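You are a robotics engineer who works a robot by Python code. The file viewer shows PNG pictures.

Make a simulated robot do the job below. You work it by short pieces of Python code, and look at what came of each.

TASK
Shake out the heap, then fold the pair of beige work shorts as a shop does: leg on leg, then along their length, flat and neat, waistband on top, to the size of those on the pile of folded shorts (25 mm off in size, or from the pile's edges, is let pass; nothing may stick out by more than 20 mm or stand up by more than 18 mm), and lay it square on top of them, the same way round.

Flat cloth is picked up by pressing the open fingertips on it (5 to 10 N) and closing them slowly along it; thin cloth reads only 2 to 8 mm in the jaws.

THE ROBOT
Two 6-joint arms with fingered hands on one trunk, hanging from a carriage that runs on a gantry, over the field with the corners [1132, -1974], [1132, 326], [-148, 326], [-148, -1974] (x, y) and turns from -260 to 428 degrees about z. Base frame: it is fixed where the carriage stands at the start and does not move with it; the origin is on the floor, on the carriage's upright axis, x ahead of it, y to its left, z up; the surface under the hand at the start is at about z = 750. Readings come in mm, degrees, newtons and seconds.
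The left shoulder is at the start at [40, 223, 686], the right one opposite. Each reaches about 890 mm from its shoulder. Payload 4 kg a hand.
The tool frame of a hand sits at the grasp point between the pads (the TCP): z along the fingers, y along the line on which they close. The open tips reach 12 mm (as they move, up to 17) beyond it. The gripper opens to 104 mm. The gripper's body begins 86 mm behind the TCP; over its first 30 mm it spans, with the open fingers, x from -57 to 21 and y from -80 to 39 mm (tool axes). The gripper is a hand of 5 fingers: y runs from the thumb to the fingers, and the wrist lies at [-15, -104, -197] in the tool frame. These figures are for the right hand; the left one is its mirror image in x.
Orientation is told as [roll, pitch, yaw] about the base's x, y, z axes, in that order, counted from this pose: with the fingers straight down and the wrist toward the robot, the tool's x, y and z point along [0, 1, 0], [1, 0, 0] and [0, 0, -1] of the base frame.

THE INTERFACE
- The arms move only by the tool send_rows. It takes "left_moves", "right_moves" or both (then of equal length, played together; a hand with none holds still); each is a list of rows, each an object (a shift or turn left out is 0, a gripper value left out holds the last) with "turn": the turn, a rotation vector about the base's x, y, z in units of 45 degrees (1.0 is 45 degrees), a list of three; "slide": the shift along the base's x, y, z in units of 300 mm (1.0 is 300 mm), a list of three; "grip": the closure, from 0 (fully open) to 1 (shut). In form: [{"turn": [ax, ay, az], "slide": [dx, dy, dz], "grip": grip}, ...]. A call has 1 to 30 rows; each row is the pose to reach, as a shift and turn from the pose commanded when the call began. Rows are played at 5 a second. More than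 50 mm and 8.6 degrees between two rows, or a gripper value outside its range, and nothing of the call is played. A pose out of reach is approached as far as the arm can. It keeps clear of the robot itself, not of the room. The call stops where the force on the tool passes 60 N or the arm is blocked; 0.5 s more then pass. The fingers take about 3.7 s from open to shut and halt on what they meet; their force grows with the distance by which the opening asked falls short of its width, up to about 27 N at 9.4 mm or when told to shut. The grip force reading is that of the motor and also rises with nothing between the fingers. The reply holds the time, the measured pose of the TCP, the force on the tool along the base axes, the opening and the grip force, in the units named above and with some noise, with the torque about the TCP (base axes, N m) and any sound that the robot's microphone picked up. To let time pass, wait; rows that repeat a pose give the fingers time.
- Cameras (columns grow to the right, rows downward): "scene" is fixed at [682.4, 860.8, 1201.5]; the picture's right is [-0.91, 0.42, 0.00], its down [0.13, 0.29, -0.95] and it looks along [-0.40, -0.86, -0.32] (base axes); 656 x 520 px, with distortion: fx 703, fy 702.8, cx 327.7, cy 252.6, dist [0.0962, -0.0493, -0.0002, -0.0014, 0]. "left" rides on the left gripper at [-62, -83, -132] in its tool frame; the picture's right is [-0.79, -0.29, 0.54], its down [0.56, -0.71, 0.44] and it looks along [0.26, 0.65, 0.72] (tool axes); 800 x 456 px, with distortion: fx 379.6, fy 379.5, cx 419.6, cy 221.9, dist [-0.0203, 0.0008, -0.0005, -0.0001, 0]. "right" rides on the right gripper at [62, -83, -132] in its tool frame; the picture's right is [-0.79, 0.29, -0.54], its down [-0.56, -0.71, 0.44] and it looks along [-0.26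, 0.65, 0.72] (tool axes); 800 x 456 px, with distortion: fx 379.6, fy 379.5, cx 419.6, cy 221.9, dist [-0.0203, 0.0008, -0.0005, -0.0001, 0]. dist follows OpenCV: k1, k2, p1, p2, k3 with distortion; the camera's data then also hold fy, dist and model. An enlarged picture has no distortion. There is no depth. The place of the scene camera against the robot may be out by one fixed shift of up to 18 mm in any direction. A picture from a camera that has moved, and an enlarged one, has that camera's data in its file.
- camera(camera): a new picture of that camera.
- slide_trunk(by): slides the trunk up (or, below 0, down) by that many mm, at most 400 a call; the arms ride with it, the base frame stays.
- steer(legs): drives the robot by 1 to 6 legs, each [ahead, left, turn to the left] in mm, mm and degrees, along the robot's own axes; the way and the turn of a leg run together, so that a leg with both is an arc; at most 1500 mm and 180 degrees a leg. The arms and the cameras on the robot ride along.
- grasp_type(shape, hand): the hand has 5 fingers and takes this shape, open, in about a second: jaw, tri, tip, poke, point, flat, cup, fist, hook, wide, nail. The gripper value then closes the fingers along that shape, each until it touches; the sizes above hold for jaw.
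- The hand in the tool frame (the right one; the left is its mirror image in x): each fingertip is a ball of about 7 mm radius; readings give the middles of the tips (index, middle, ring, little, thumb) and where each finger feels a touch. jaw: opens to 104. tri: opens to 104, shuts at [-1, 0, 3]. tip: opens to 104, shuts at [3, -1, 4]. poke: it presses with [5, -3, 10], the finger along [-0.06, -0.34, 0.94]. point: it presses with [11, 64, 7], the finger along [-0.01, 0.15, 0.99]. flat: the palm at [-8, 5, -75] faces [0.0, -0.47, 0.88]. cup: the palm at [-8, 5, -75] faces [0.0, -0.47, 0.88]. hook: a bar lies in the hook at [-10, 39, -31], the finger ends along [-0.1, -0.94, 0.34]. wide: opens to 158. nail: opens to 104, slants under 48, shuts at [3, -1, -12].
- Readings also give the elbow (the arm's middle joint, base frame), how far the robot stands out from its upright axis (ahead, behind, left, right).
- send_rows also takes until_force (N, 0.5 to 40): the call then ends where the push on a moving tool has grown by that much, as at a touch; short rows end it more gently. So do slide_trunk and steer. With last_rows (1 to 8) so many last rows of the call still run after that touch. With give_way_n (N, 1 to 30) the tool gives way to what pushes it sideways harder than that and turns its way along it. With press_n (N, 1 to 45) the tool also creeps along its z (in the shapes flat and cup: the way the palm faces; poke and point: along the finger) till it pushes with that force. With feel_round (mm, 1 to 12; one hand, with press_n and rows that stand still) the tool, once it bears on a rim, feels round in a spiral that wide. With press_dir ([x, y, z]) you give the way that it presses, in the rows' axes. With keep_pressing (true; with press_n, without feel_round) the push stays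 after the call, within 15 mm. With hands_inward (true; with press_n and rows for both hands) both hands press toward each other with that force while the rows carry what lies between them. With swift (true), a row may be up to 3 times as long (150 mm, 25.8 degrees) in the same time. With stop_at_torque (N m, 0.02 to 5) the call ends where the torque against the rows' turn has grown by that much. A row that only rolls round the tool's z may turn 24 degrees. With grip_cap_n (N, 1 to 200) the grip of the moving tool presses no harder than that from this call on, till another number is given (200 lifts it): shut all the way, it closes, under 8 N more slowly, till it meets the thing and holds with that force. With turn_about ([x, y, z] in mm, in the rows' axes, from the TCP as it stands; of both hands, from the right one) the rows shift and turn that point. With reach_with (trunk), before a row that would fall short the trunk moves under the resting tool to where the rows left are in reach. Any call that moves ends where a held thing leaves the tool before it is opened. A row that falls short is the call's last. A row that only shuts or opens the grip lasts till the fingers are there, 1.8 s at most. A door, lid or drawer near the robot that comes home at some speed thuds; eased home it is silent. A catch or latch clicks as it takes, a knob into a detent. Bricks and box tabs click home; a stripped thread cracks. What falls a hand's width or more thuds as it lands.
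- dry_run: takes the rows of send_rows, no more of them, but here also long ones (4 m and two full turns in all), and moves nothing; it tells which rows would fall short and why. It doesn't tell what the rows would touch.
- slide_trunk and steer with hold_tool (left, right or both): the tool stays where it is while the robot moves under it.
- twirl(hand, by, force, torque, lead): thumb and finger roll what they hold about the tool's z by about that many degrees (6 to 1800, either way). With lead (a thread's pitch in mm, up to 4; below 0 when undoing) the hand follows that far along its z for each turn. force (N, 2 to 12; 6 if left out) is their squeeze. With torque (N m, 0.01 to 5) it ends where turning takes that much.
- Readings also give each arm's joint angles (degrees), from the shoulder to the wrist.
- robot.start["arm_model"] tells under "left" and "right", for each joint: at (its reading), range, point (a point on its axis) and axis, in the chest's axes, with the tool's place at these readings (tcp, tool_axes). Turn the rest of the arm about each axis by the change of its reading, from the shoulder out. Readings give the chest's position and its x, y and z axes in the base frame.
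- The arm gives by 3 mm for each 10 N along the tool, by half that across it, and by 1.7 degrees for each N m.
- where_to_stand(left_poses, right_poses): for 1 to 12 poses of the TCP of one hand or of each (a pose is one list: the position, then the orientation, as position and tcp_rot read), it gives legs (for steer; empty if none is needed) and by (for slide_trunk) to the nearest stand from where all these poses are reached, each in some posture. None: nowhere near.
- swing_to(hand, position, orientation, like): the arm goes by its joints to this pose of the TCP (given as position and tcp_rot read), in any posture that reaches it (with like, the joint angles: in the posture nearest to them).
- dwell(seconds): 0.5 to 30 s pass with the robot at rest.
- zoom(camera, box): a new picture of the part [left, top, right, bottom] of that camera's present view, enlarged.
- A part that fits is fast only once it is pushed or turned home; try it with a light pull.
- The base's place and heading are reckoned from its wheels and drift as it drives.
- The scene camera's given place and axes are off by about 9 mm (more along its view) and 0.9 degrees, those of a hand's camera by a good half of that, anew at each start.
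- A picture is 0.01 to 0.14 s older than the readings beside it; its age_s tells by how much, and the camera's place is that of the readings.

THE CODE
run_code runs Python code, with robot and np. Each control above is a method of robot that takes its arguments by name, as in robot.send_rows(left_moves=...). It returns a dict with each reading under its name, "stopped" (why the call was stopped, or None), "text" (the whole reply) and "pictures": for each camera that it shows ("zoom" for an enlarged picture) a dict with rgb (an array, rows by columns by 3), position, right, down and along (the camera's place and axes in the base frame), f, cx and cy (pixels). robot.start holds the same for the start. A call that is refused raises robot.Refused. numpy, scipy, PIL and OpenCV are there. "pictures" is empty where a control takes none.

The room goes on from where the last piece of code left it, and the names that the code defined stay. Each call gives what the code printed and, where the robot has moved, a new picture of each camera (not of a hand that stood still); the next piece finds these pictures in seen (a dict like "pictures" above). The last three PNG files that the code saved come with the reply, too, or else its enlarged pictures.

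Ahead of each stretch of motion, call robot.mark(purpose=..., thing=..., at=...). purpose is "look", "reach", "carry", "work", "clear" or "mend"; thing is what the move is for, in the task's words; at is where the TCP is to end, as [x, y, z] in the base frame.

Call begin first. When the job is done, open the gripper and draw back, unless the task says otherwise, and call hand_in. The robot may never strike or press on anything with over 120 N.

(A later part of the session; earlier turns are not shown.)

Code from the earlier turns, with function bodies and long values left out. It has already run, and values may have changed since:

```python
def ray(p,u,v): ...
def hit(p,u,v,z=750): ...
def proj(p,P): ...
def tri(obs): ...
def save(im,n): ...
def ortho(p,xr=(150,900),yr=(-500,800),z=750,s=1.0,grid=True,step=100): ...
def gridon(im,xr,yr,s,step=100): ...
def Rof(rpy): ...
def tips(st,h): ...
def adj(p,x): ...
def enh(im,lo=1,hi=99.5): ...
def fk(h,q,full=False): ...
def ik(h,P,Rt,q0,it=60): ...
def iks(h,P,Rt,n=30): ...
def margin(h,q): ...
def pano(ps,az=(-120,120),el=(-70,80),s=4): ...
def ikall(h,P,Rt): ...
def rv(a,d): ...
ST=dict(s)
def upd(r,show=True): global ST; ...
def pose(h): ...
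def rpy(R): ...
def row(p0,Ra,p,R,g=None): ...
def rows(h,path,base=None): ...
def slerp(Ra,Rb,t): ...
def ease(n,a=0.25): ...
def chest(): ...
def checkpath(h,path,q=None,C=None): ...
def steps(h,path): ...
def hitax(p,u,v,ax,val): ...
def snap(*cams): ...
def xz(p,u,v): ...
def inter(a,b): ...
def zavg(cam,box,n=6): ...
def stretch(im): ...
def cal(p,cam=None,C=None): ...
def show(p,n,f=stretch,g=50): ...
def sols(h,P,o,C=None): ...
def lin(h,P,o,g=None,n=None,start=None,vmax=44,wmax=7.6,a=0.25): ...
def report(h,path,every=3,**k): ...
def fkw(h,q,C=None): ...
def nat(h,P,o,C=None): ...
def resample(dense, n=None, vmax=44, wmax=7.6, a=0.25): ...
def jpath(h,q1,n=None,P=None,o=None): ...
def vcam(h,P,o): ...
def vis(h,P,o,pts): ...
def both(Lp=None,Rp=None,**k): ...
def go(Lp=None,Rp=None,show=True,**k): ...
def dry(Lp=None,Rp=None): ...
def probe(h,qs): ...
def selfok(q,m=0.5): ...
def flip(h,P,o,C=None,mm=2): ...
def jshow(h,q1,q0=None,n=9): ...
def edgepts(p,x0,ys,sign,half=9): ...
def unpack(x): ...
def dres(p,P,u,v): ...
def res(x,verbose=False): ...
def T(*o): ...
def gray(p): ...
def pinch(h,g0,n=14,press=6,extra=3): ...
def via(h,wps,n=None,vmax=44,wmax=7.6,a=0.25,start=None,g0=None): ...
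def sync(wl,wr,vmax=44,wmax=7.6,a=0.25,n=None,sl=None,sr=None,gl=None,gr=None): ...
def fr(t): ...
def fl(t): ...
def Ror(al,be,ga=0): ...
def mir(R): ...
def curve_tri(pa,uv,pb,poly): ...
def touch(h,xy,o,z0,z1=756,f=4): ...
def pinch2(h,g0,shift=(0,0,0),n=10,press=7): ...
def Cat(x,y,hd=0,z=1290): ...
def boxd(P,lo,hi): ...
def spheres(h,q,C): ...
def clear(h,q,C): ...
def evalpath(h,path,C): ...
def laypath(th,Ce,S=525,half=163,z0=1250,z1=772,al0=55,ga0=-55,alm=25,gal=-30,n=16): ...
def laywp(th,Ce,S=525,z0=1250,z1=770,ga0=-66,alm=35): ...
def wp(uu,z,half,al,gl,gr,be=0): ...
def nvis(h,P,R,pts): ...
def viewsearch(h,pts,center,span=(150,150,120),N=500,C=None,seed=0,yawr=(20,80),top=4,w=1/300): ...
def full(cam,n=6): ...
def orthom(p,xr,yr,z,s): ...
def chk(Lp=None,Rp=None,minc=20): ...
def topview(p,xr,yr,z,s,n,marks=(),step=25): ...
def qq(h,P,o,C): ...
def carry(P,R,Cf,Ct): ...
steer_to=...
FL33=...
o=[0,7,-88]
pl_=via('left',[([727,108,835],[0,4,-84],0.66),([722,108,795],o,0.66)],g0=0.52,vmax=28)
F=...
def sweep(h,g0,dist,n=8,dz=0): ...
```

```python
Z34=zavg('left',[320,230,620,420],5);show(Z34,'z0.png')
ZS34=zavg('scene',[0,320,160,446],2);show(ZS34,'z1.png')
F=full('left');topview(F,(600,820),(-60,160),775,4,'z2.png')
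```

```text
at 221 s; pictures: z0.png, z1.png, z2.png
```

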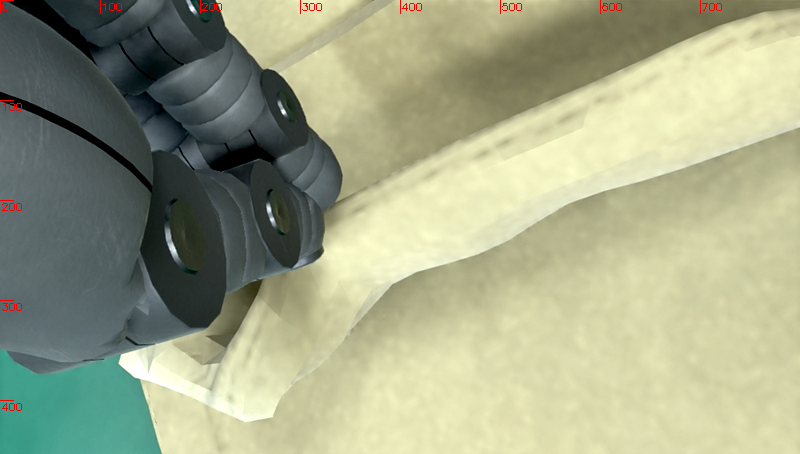

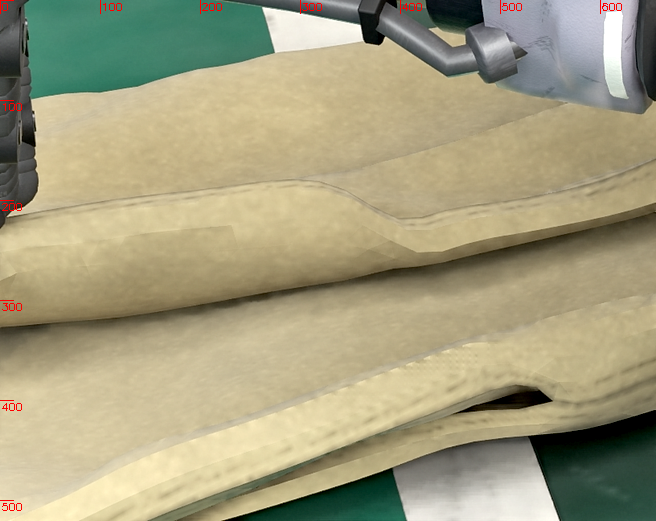

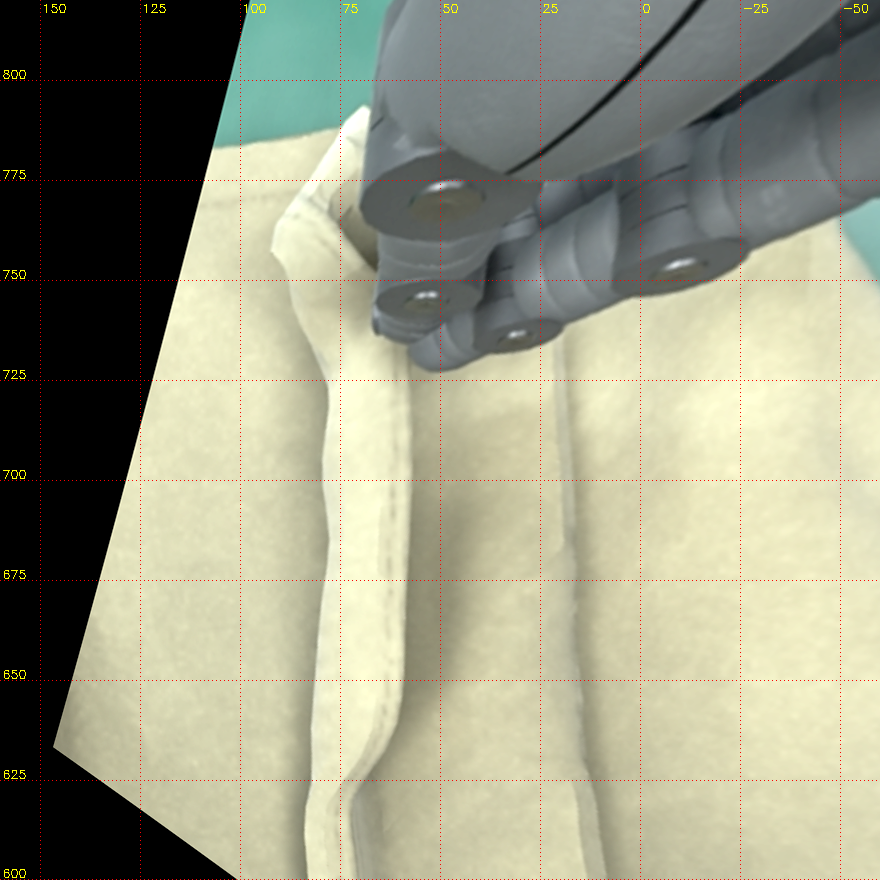

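```python
top=[(0,217),(150,195),(300,179),(350,192),(400,219)]
for uv in((335,210),(400,175),(500,122),(600,82),(700,30)):print(curve_tri(Z34,uv,ZS34,top))
print(tips(ST,'left'),ST['left_fingertips']);print(ST['text'])
```

```text
([719.0, 71.0, 803.0], 0.0)
([705.0, 70.0, 803.0], 0.1)
([686.0, 69.0, 801.0], 0.1)
([668.0, 70.0, 800.0], 0.2)
([651.0, 68.0, 798.0], 0.3)
[[721.4  64.5 807.7]
 [736.8  69.9 809.5]
 [754.5  68.3 877.7]
 [769.   72.8 883.2]
 [727.1  70.5 809.9]] [[-5.5, 0.7, 4.4], [10.4, -3.4, 2.8], [27.8, -3.4, -65.5], [42.7, -6.9, -70.9], [0.7, -4.8, 2.4]]
time_s: 220.8
left_position: [726.8, 65.5, 812.1]
left_tcp_rot: [0.0, 2.7, -84.9]
left_ft_force: [-0.4, 0.6, 0.6]
left_torque: [-0.05, -0.05, 0.01]
left_opening: 0.0
left_gripper_force: 27.4
left_shape: tri
left_fingertips: [[-5.5, 0.7, 4.4], [10.4, -3.4, 2.8], [27.8, -3.4, -65.5], [42.7, -6.9, -70.9], [0.7, -4.8, 2.4]]
left_joint angles: [13.3, 3.9, 0.0, 86.3, -147.2, 80.9, 122.1]
left_elbow: [486.0, 347.0, 963.0]
right_position: [360.3, -10.7, 786.0]
right_tcp_rot: [-0.2, -12.2, 96.2]
right_ft_force: [0.7, 0.6, 0.0]
right_torque: [-0.02, -0.01, 0.01]
right_opening: 0.0
right_gripper_force: 26.8
right_shape: tri
right_fingertips: [[5.7, 2.0, 4.6], [-9.6, 0.5, 4.1], [-26.7, -3.7, -65.5], [-42.8, -6.8, -70.8], [-0.1, -10.7, 3.2]]
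right_joint angles: [-14.7, 11.8, 0.0, 102.4, -124.4, 110.9, 66.6]
right_elbow: [93.0, -58.0, 956.0]
left joints allow a turn about the tool's z of: [80.0, -20.0]
trunk travel left (down, up): [-703.0, 97.0]
robot x, y, heading: [242.4, 197.6, -26.8]
stands out: [560.0, 90.0, 300.0, 350.0]
chest position: [241.1, 195.2, 1290.0]
chest axes: [[0.8893, -0.4573, 0.0001], [0.4573, 0.8893, 0.0], [0.0, 0.0, 1.0]]
at 221 s; pictures: none, as the robot has not moved
```

```python
R=Rof([0,2,-86]);P=np.array([724,69,812.])
path=[(P+[0,0,dz],R,g) for g,dz in((.9,0),(.8,0),(.72,-2),(.7,-5),(.7,-9),(.7,-14),(.7,-19),(.7,-24),(.7,-27))]
robot.mark(purpose='mend',thing='folded-back edge of the left leg',at=[724,69,785])
go(path);print(tips(ST,'left'))
Z35=zavg('left',[320,230,620,420],4);show(Z35,'z0.png')
```

```text
t 223.8 stopped: None
  left [724.5, 69.1, 784.6] [0.2, 2.0, -85.9] F [0.1, 0.1, 0.8] open 29.8 gf 0.1 q [  12.    4.    0.   82. -146.   77.  118.]
  right [360.4, -10.6, 786.0] [-0.3, -12.2, 96.2] F [0.6, 0.5, -0.2] open 0.0 gf 26.6 q [ -15.   12.    0.  102. -124.  111.   67.]
  base [242.4, 197.6, -26.8] chest [241.1, 195.2, 1290.0]
  > left joints allow a turn about the tool's z of: [90.0, -30.0]
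[[718.3  45.4 780.1]
 [736.5  46.7 779.6]
 [749.2  76.  839.2]
 [765.6  79.4 847. ]
 [722.3  92.1 782.6]]
at 224 s; pictures: scene, left, z0.png
```

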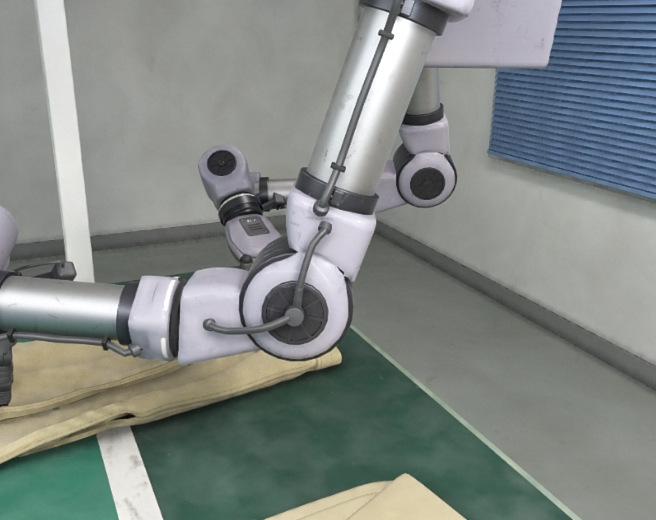

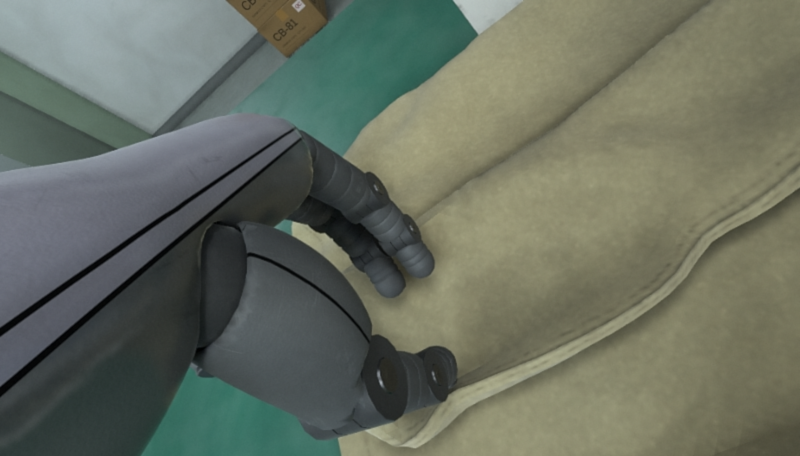

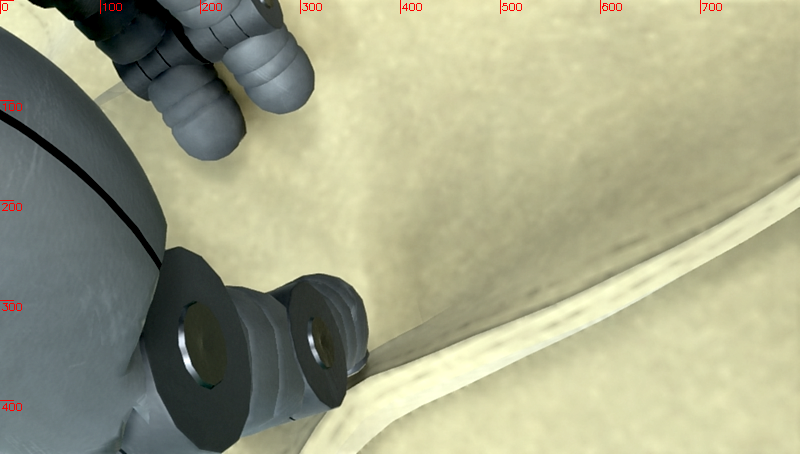

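```python
pl_=via('left',[([723,76,803],[0,2,-87],0.62),([722,98,812],[0,2,-88],0.52)],g0=0.7,vmax=14)
go(pl_,show=False)
Z36=zavg('left',[340,220,680,420],5);show(Z36,'z0.png')
ZS36=zavg('scene',[0,330,160,456],2);show(ZS36,'z1.png')
F=full('left');topview(F,(620,820),(-20,170),778,4,'z2.png')
```

```text
at 225 s; pictures: scene, left, z0.png, z1.png, z2.png
```

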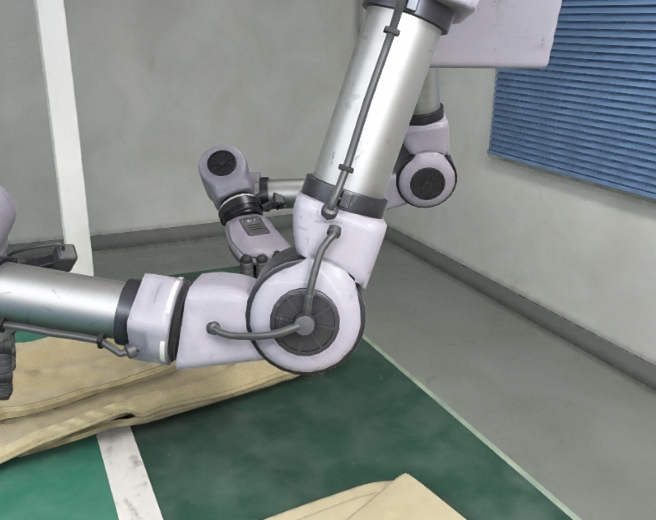

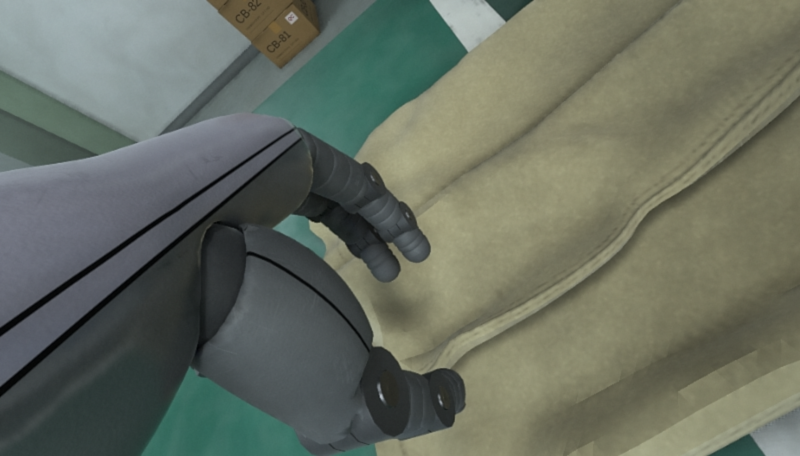

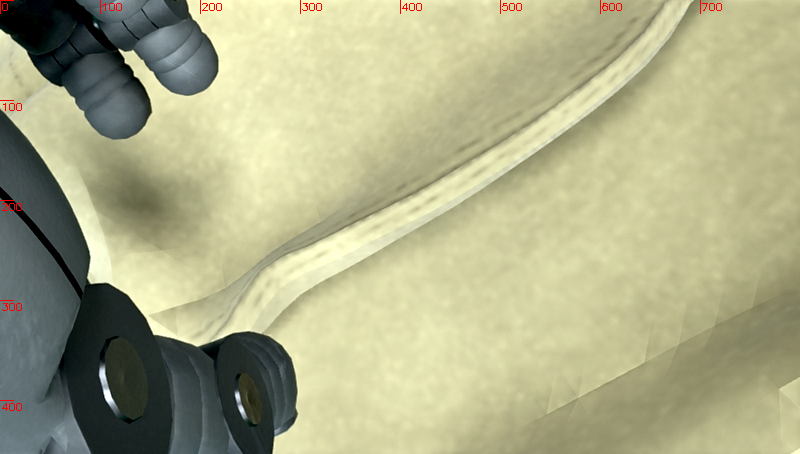

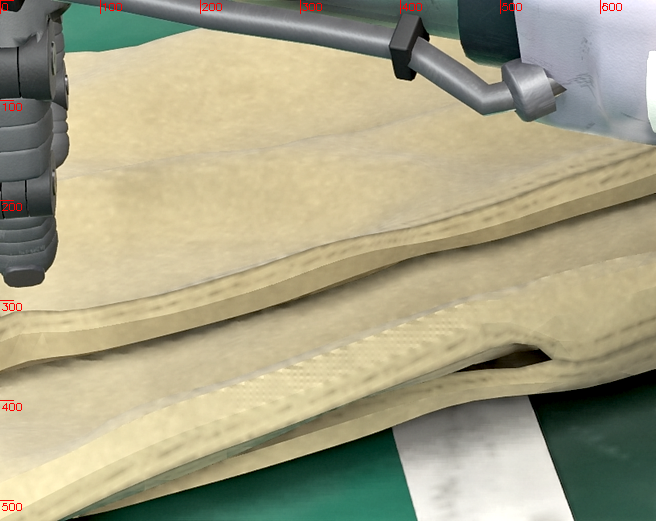

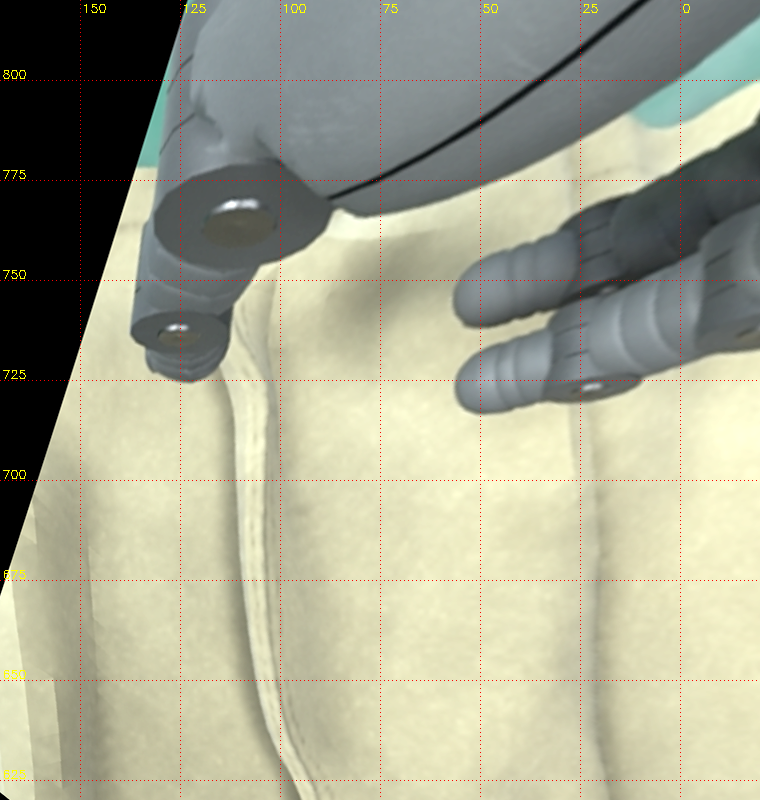

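```python
o=[0,0,-88]
go(via('left',[([716,94,792],o,0.52)],g0=0.52,vmax=14),show=False)
touch('left',(716,94),o,785,z1=760,f=2);print(tips(ST,'left'))
R=pose('left')[1];n=10;rr=[]
for t in np.linspace(0,1,n+1)[1:]:
    d=R[:,1]*22*t+[0,0,4*max(0,t-0.5)/0.5];rr.append({'grip':float(0.52+0.48*t),'slide':[float(x/300) for x in d]})
upd(robot.send_rows(left_moves=rr+[rr[-1]]*4));print(ST['left_fingertips'])
Z=zavg('left',[320,210,620,400],4);show(Z,'z0.png')
```

```text
t 228.0 stopped: stopped in row 6 (left hand): the force on the tool changed by as much as was asked; the commanded pose now lies on the row's line, as far along as the tool got
  left [716.4, 93.6, 769.3] [-0.1, 0.0, -87.9] F [0.4, 0.6, 2.3] open 49.6 gf 0.2 q [   9.    8.    0.   82. -139.   74.  114.]
  right [360.6, -10.6, 785.9] [-0.3, -12.2, 96.2] F [0.6, 0.5, -0.2] open 0.0 gf 27.0 q [ -15.   12.    0.  102. -124.  111.   67.]
  base [242.4, 197.6, -26.8] chest [241.2, 195.3, 1289.9]
  > left joints allow a turn about the tool's z of: [90.0, -40.0]
  > stopped in row 6 (left hand): the force on the tool changed by as much as was asked; the commanded pose now lies on the row's line, as far along as the tool got
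[[709.4  60.9 765.2]
 [727.7  62.2 764.7]
 [741.5 101.5 823.6]
 [758.  104.6 831.2]
 [714.4 127.  765.6]]
t 231.3 stopped: None
  left [716.5, 72.1, 773.0] [-0.1, 0.2, -87.9] F [-0.5, 0.8, 0.7] open 5.7 gf 27.1 q [  10.    5.    0.   81. -142.   75.  114.]
  right [360.4, -10.6, 785.9] [-0.3, -12.2, 96.2] F [0.8, 0.6, -0.2] open 0.0 gf 26.8 q [ -15.   12.    0.  102. -124.  111.   67.]
  base [242.4, 197.6, -26.8] chest [241.1, 195.3, 1290.0]
  > left joints allow a turn about the tool's z of: [90.0, -30.0]
[[-6.0, 9.9, 3.1], [10.1, 6.6, 1.8], [27.9, -4.7, -65.0], [42.4, -7.3, -70.3], [0.6, -4.8, 1.3]]
at 231 s; pictures: scene, left, z0.png
```

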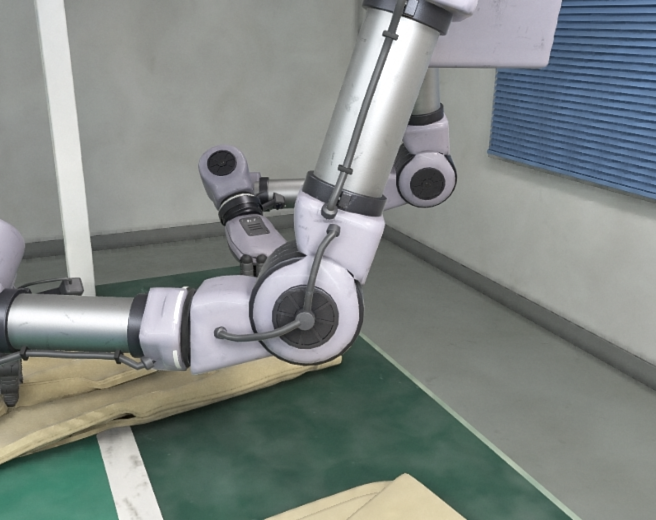

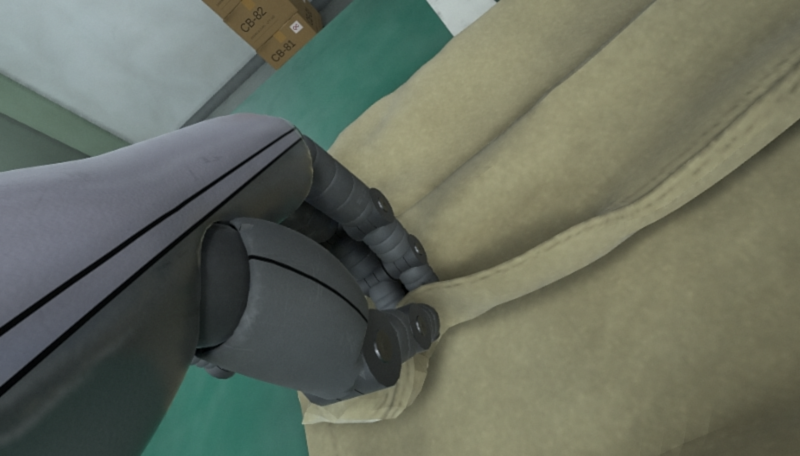

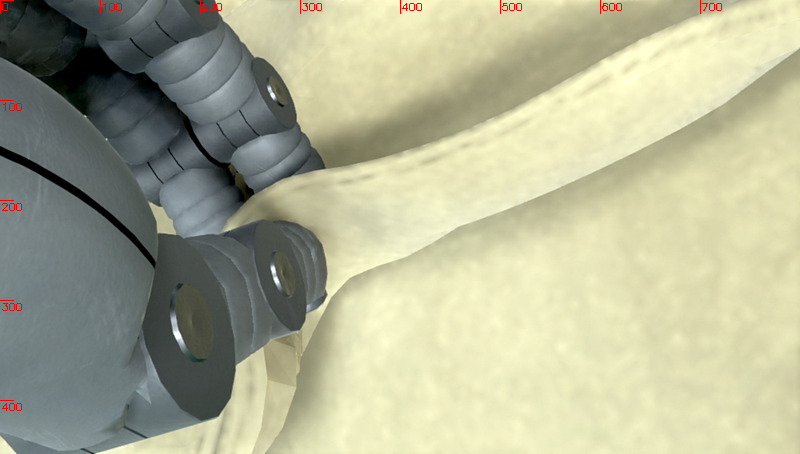

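```python
wl=[([720,52,808],[0,0,-86]),([726,15,830],[0,0,-84]),([731,-28,812],[0,0,-82]),([735,-58,784],[0,0,-81])]
Rr_=pose('right')[1]
wr=[([361,-12,785],Rr_),([362,-15,783],Rr_),([363,-19,781],Rr_),([364,-22,779],Rr_)]
pl_,pr_=sync(wl,wr,vmax=18)
robot.mark(purpose='work',thing='left leg of the beige work shorts',at=[735,-58,784])
if chk(pl_,pr_):go(pl_,pr_);A37=snap()
```

```text
left 12 rows; max err 0.0, min margin 6 end q [  23.   -9.    0.   65. -158.   66.  123.]
   clearance post/beam/shelf/bench [163. 177. 159.  56.]
right 12 rows; max err 0.0, min margin 4 end q [ -13.   13.    0.  100. -124.  110.   65.]
   clearance post/beam/shelf/bench [146. 362. 304.  62.]
every row is in reach
t 234.1 stopped: None
  left [735.1, -58.2, 784.1] [0.2, -0.3, -81.6] F [-0.7, 1.0, 0.7] open 4.8 gf 26.6 q [  23.   -9.    0.   65. -157.   66.  122.]
  right [363.8, -21.4, 779.2] [-0.2, -12.2, 96.2] F [0.7, 0.5, 0.1] open 0.0 gf 26.8 q [ -13.   13.    0.  100. -124.  110.   66.]
  base [242.4, 197.6, -26.8] chest [241.1, 195.4, 1290.0]
  > left joints allow a turn about the tool's z of: [50.0, -10.0]
  > right joints allow a turn about the tool's z of: [100.0, 0.0]
at 234 s; pictures: scene, right, left
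```

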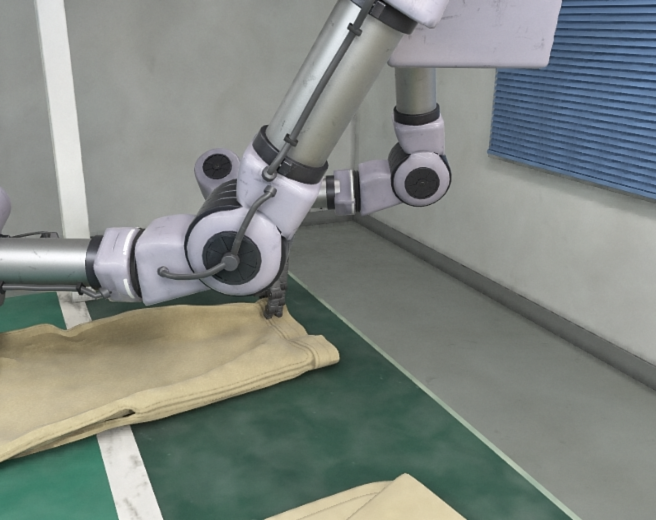

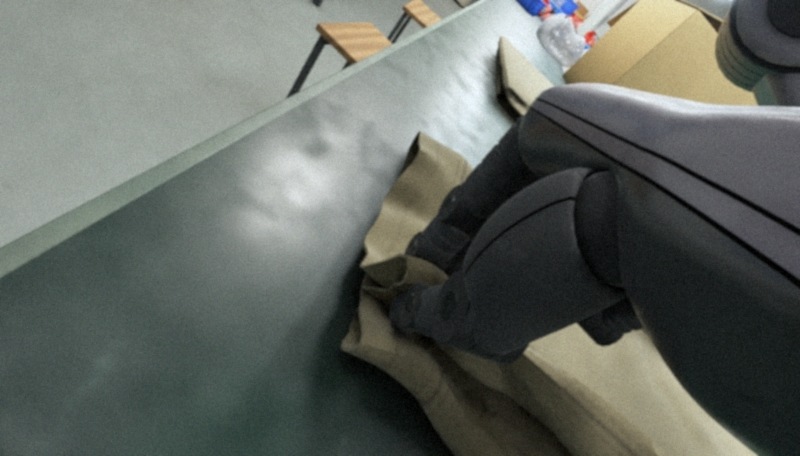

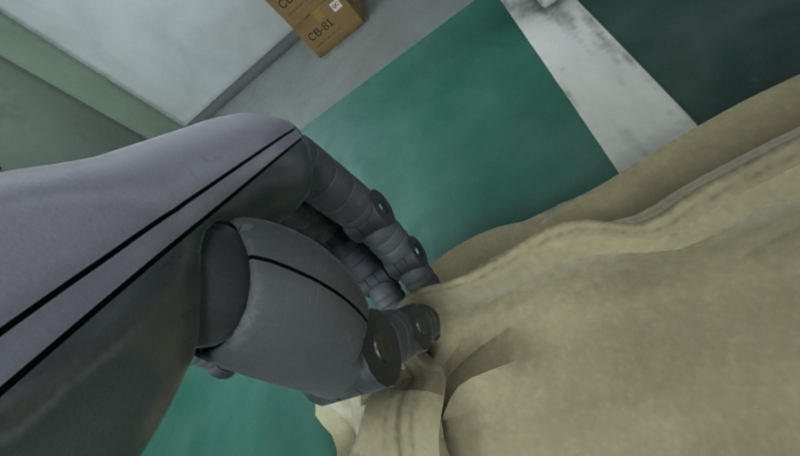

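```python
ZS37=zavg('scene',[0,270,370,500],3);show(ZS37,'z0.png')
F=full('left');topview(F,(540,820),(-130,80),765,3.2,'z1.png')
F2=full('right');topview(F2,(300,480),(-110,120),762,3.5,'z2.png',tips(ST,'right')[[0,1,4]])
```

```text
at 234 s; pictures: z0.png, z1.png, z2.png
```

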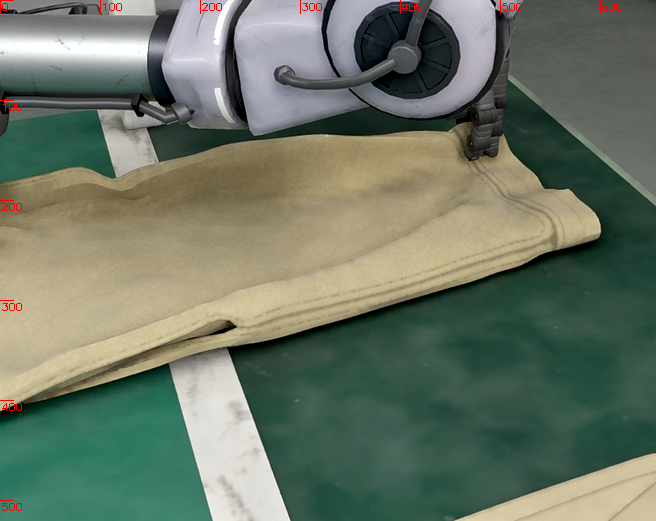

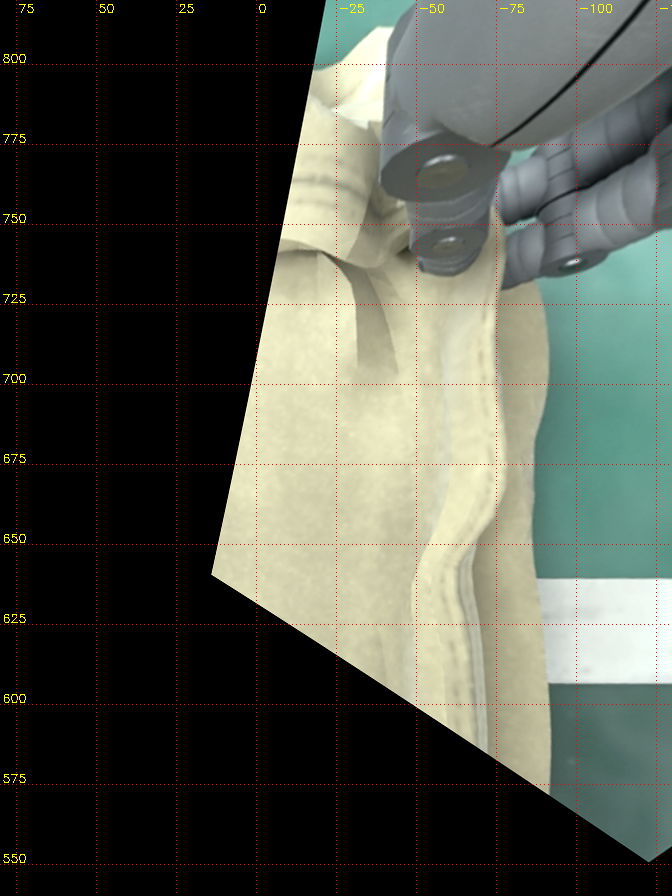

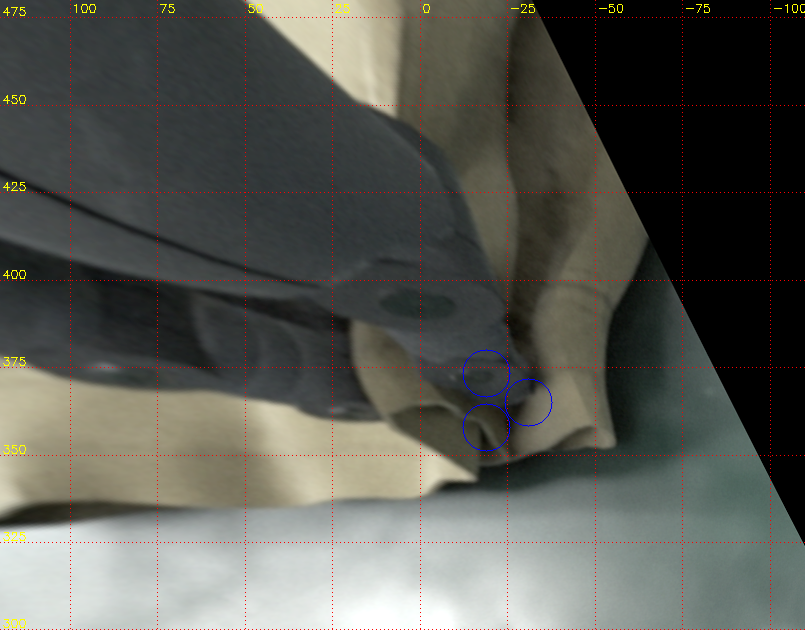

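```python
Rl_=Rof([0,-8,-82]);Rr_=Ror(10,0,4)
L=[([734,-59,778],Rof([0,-4,-82]),1),([733,-60,773],Rl_,1),([733,-63,773],Rl_,.92),([733,-67,773],Rl_,.84),([734,-72,773],Rl_,.78),([734,-78,773],Rl_,.74),([735,-85,773],Rl_,.72),([736,-92,774],Rl_,.7),([736,-96,782],Rl_,.66),([736,-90,803],Rl_,.6),([736,-70,832],Rof([0,-5,-80]),.55),([738,-45,858],Rof([0,-3,-78]),.52),([740,-30,870],Rof([0,-2,-76]),.52)]
Rr=[([364,-22,776],pose('right')[1],1),([365,-23,773],Rr_,1),([365,-26,773],Rr_,.92),([365,-30,773],Rr_,.84),([366,-35,773],Rr_,.78),([367,-42,773],Rr_,.74),([368,-49,773],Rr_,.72),([369,-56,774],Rr_,.7),([369,-60,782],Rr_,.66),([368,-60,803],Ror(10,0,-1),.6),([366,-58,832],Ror(10,0,-8),.55),([364,-56,858],Ror(10,0,-15),.52),([362,-55,870],Ror(10,0,-20),.52)]
L=[(np.array(a,float),b,c) for a,b,c in L];Rr=[(np.array(a,float),b,c) for a,b,c in Rr]
robot.mark(purpose='clear',thing='beige work shorts',at=[740,-30,870])
if chk(L,Rr):
    go(L,Rr);FL38,FR38=full('left'),full('right');FS38=full('scene',2)
    topview(FL38,(560,860),(-130,120),765,3,'z1.png');topview(FR38,(290,560),(-130,180),765,3,'z2.png')
```

```text
left 13 rows; max err 0.0, min margin 6 end q [  20.   -7.    0.   85. -158.   79.  133.]
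   clearance post/beam/shelf/bench [142. 177. 159.  54.]
right 13 rows; max err 0.0, min margin 5 end q [ -21.   32.    0.  119. -103.   87.   98.]
   clearance post/beam/shelf/bench [136. 362. 304.  55.]
every row is in reach
t 237.3 stopped: None
  left [740.1, -30.2, 870.0] [-0.3, -2.1, -75.7] F [-0.1, 0.3, 0.8] open 48.6 gf 0.2 q [  20.   -7.    0.   85. -158.   79.  133.]
  right [362.3, -55.1, 870.7] [0.1, -9.9, 70.1] F [0.0, 0.1, -0.4] open 47.5 gf 0.1 q [ -21.   32.    0.  119. -104.   87.   98.]
  base [242.4, 197.6, -26.8] chest [241.0, 195.2, 1290.0]
  > left joints allow a turn about the tool's z of: [100.0, -10.0]
  > right joints allow a turn about the tool's z of: [60.0, -30.0]
at 237 s; pictures: scene, right, left, z1.png, z2.png
```

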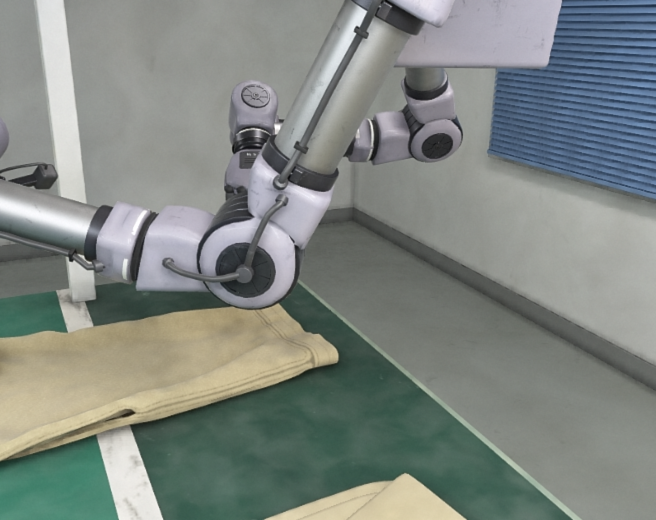

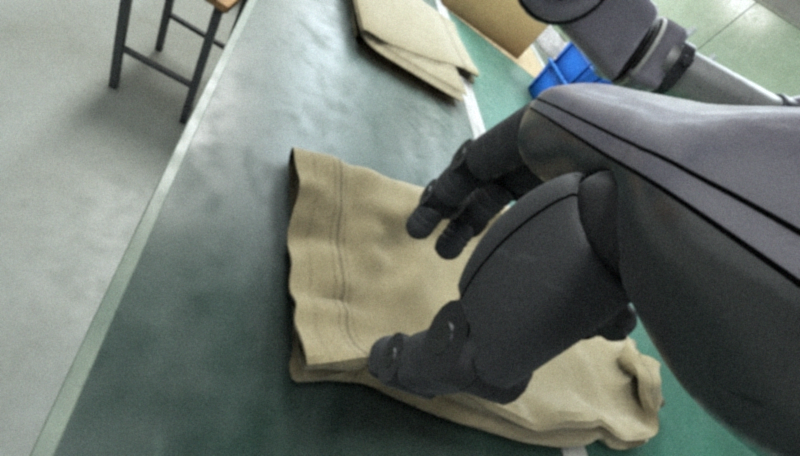

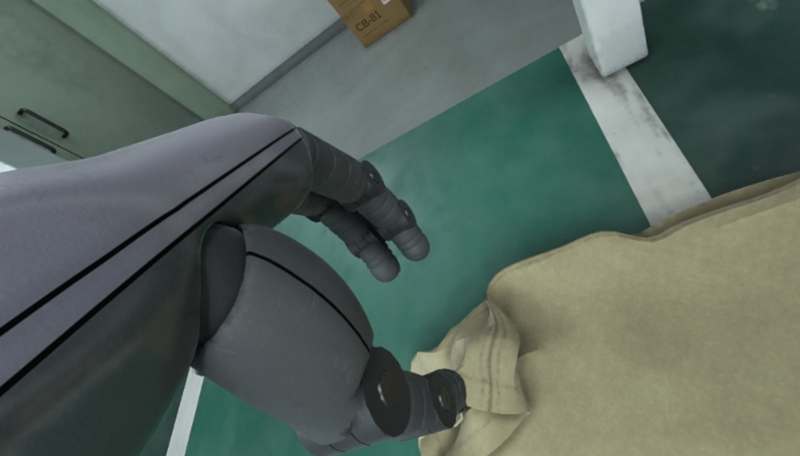

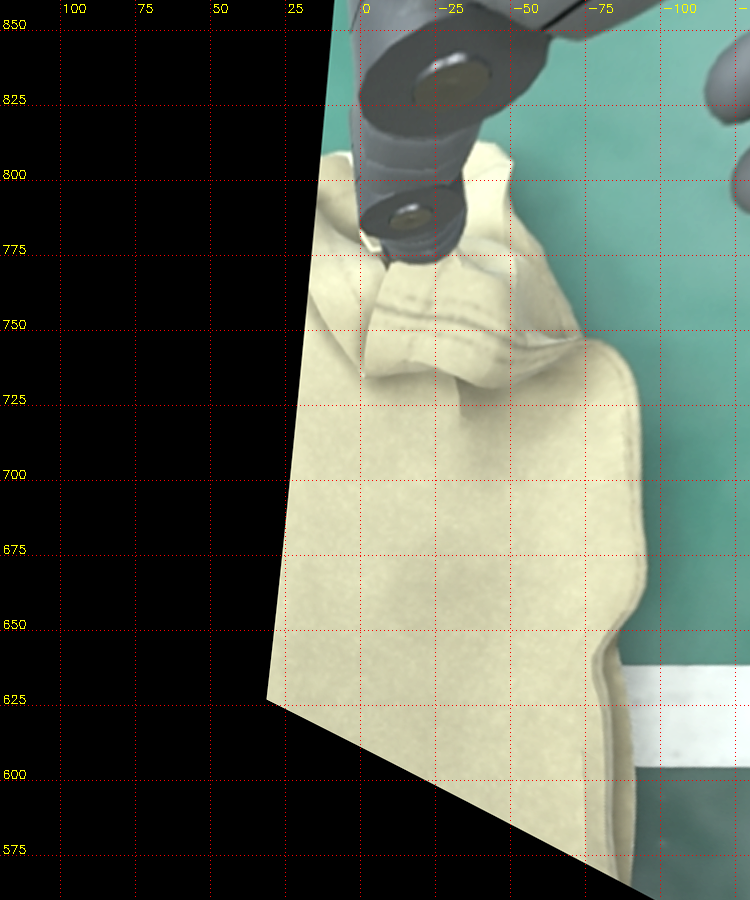

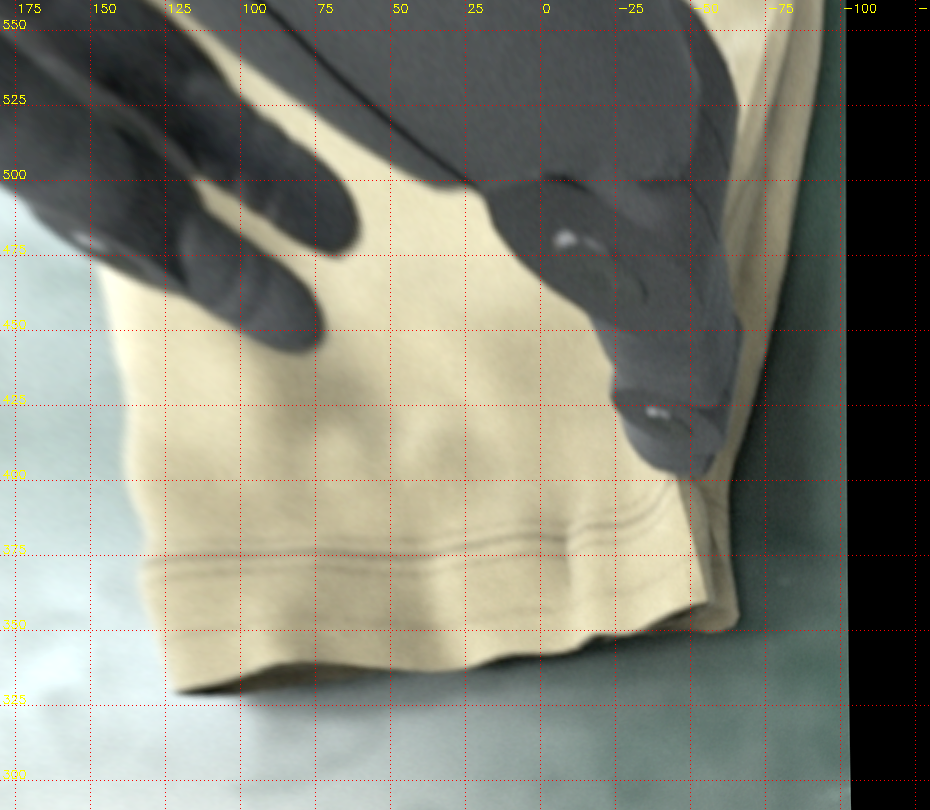

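```python
ptsK=np.array([[760,-3,775],[810,-40,765],[745,-72,768],[800,30,765],[735,0,768],[810,-70,755]])
for P,o in(([745,30,870],[0,0,-72]),([735,20,865],[0,0,-60]),([760,40,860],[0,0,-80]),([720,0,860],[0,0,-55])):print(P,o,qq('left',P,o,chest()),vis('left',P,o,ptsK))
pl_=lin('left',[742,35,865],[0,0,-68],vmax=25)
robot.mark(purpose='reach',thing='turned-back hem corner of the upper leg',at=[742,35,865])
if chk(pl_):
    go(pl_,show=False);FL39=full('left');topview(FL39,(690,850),(-110,90),770,4.5,'z1.png')
    uv=proj(cal(FL39),[[770,-20,770]])[0];ZL39=zavg('left',[uv[0]-130,uv[1]-90,uv[0]+130,uv[1]+90],6);show(ZL39,'z0.png')
    ZR39=zavg('right',[560,320,720,456],8);show(ZR39,'z2.png')
```

```text
[745, 30, 870] [0, 0, -72] ([17, 0, 93, -154, 82, 138], 245) [(475, 298, 'ok'), (420, 272, 'ok'), (487, 211, 'ok'), (435, 360, 'ok'), (515, 297, 'ok'), (425, 244, 'ok')]
[735, 20, 865] [0, 0, -60] None [(467, 305, 'ok'), (420, 263, 'ok'), (498, 215, 'ok'), (418, 355, 'ok'), (506, 312, 'ok'), (432, 235, 'ok')]
[760, 40, 860] [0, 0, -80] ([19, 3, 86, -148, 82, 129], 257) [(480, 277, 'ok'), (417, 263, 'ok'), (479, 193, 'ok'), (445, 347, 'ok'), (519, 270, 'ok'), (419, 237, 'ok')]
[720, 0, 860] [0, 0, -55] None [(441, 328, 'ok'), (403, 277, 'ok'), (482, 236, 'ok'), (391, 371, 'X'), (479, 339, 'ok'), (418, 247, 'ok')]
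left 3 rows; max err 0.0, min margin 7 end q [  15.    0.    0.   95. -156.   81.  141.]
   clearance post/beam/shelf/bench [210. 178. 159. 143.]
every row is in reach
at 238 s; pictures: scene, left, z1.png, z0.png, z2.png
```

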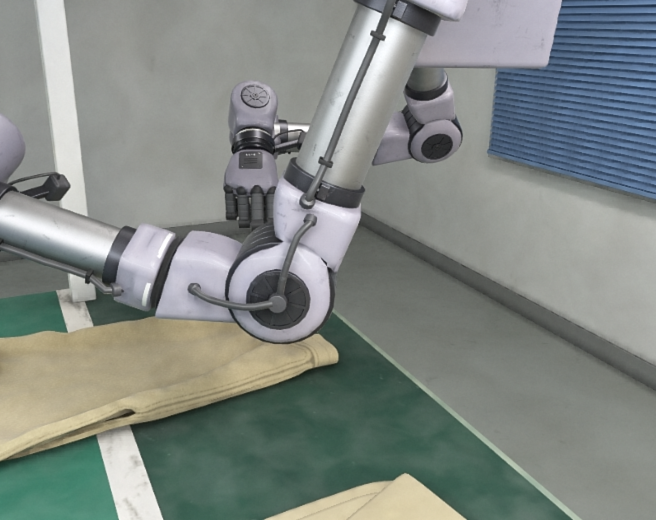

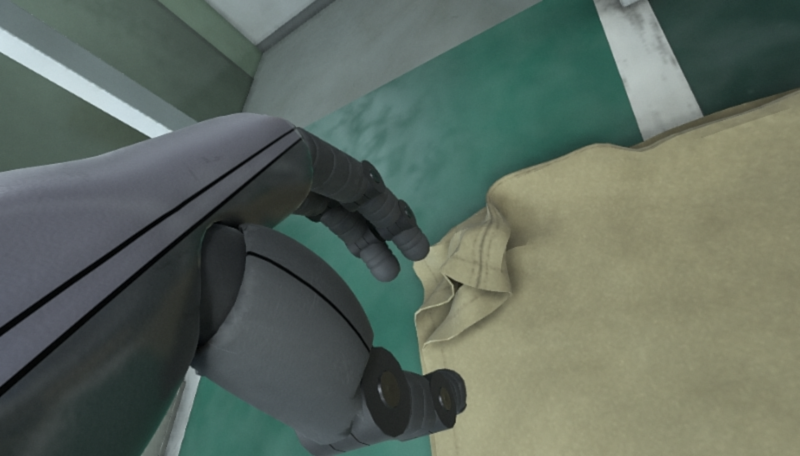

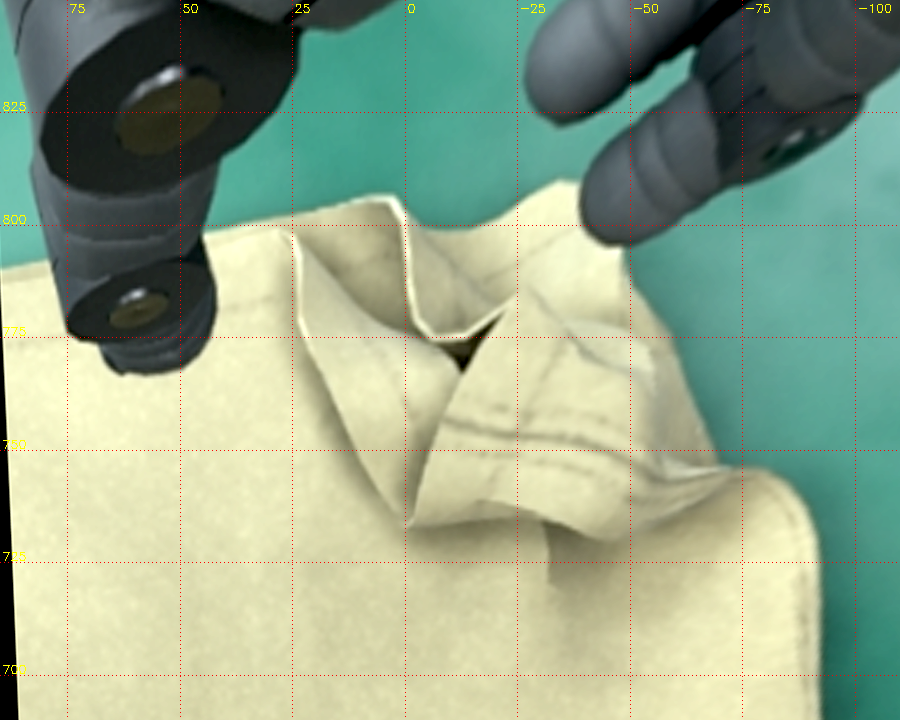

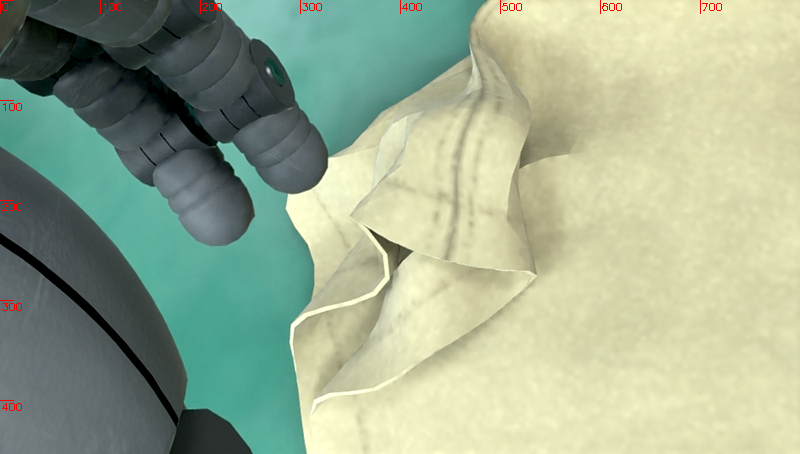

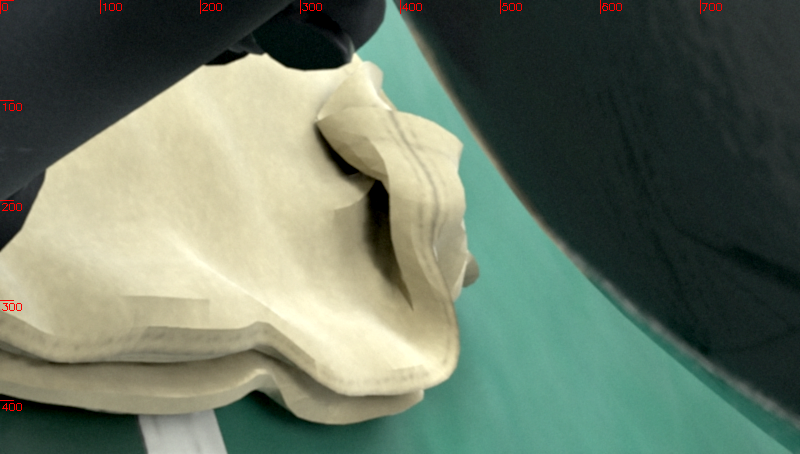

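```python
import inspect,time
print(pose('left'),pose('right'))
```

```text
(array([742.1,  34.8, 864.7]), array([[ 0.9,  0.4,  0. ],
       [ 0.4, -0.9,  0. ],
       [ 0. ,  0. , -1. ]])) (array([362.3, -55.7, 870.4]), array([[-0.9,  0.3,  0.1],
       [ 0.3,  0.9,  0.2],
       [ 0. ,  0.2, -1. ]]))
at 238 s; pictures: none, as the robot has not moved
```

```python
PL=full('left'); PR=full('right'); PS=full('scene')
show(PL,'a.png'); show(PR,'b.png'); show(PS,'c.png')
```

```text
at 238 s; pictures: a.png, b.png, c.png
```

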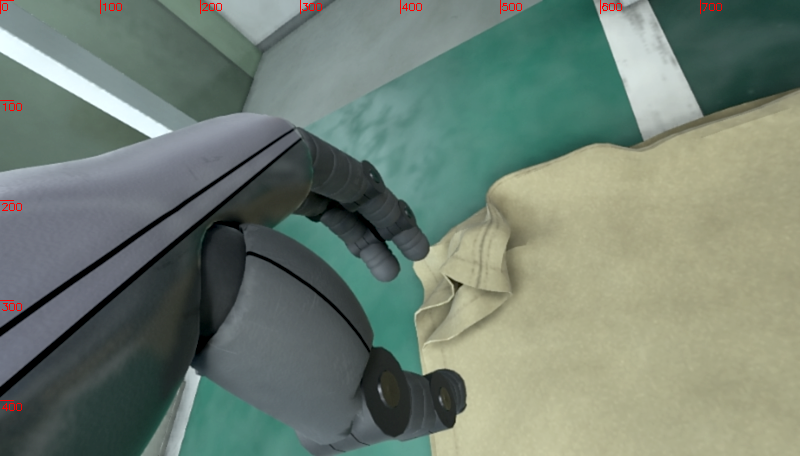

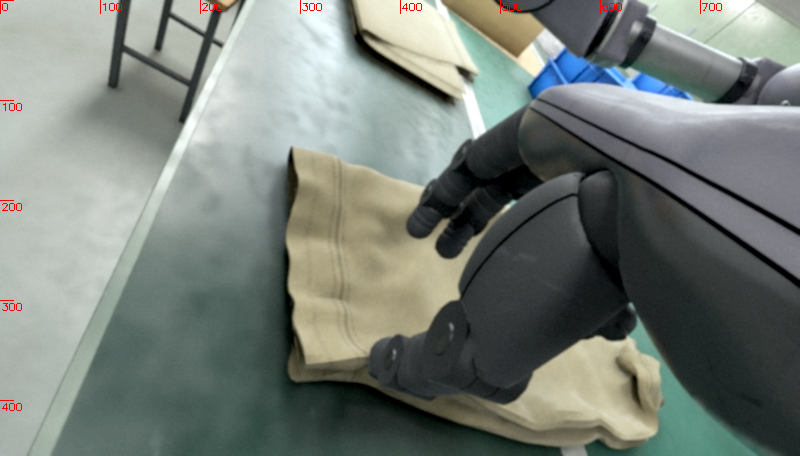

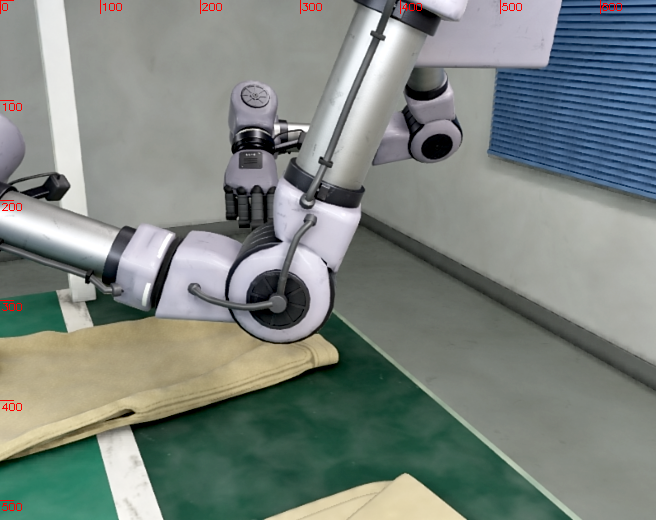

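```python
ZL=zavg('left',[380,160,560,370]); ZR=zavg('right',[570,310,700,450])
show(ZL,'a.png'); show(ZR,'b.png')
print(ZL['rgb'].shape,ZR['rgb'].shape)
print(T((ZL39,447,262),(ZR39,390,112)),T((ZL39,535,273),(ZR39,317,123)),T((ZL39,352,218),(ZR39,462,145)))
```

```text
(454, 800, 3) (454, 800, 3)
([749.0, -2.0, 789.0], [1.5, 1.5]) ([733.0, -2.0, 770.0], [0.9, 0.9]) ([770.0, -14.0, 798.0], [1.5, 1.5])
at 238 s; pictures: a.png, b.png
```

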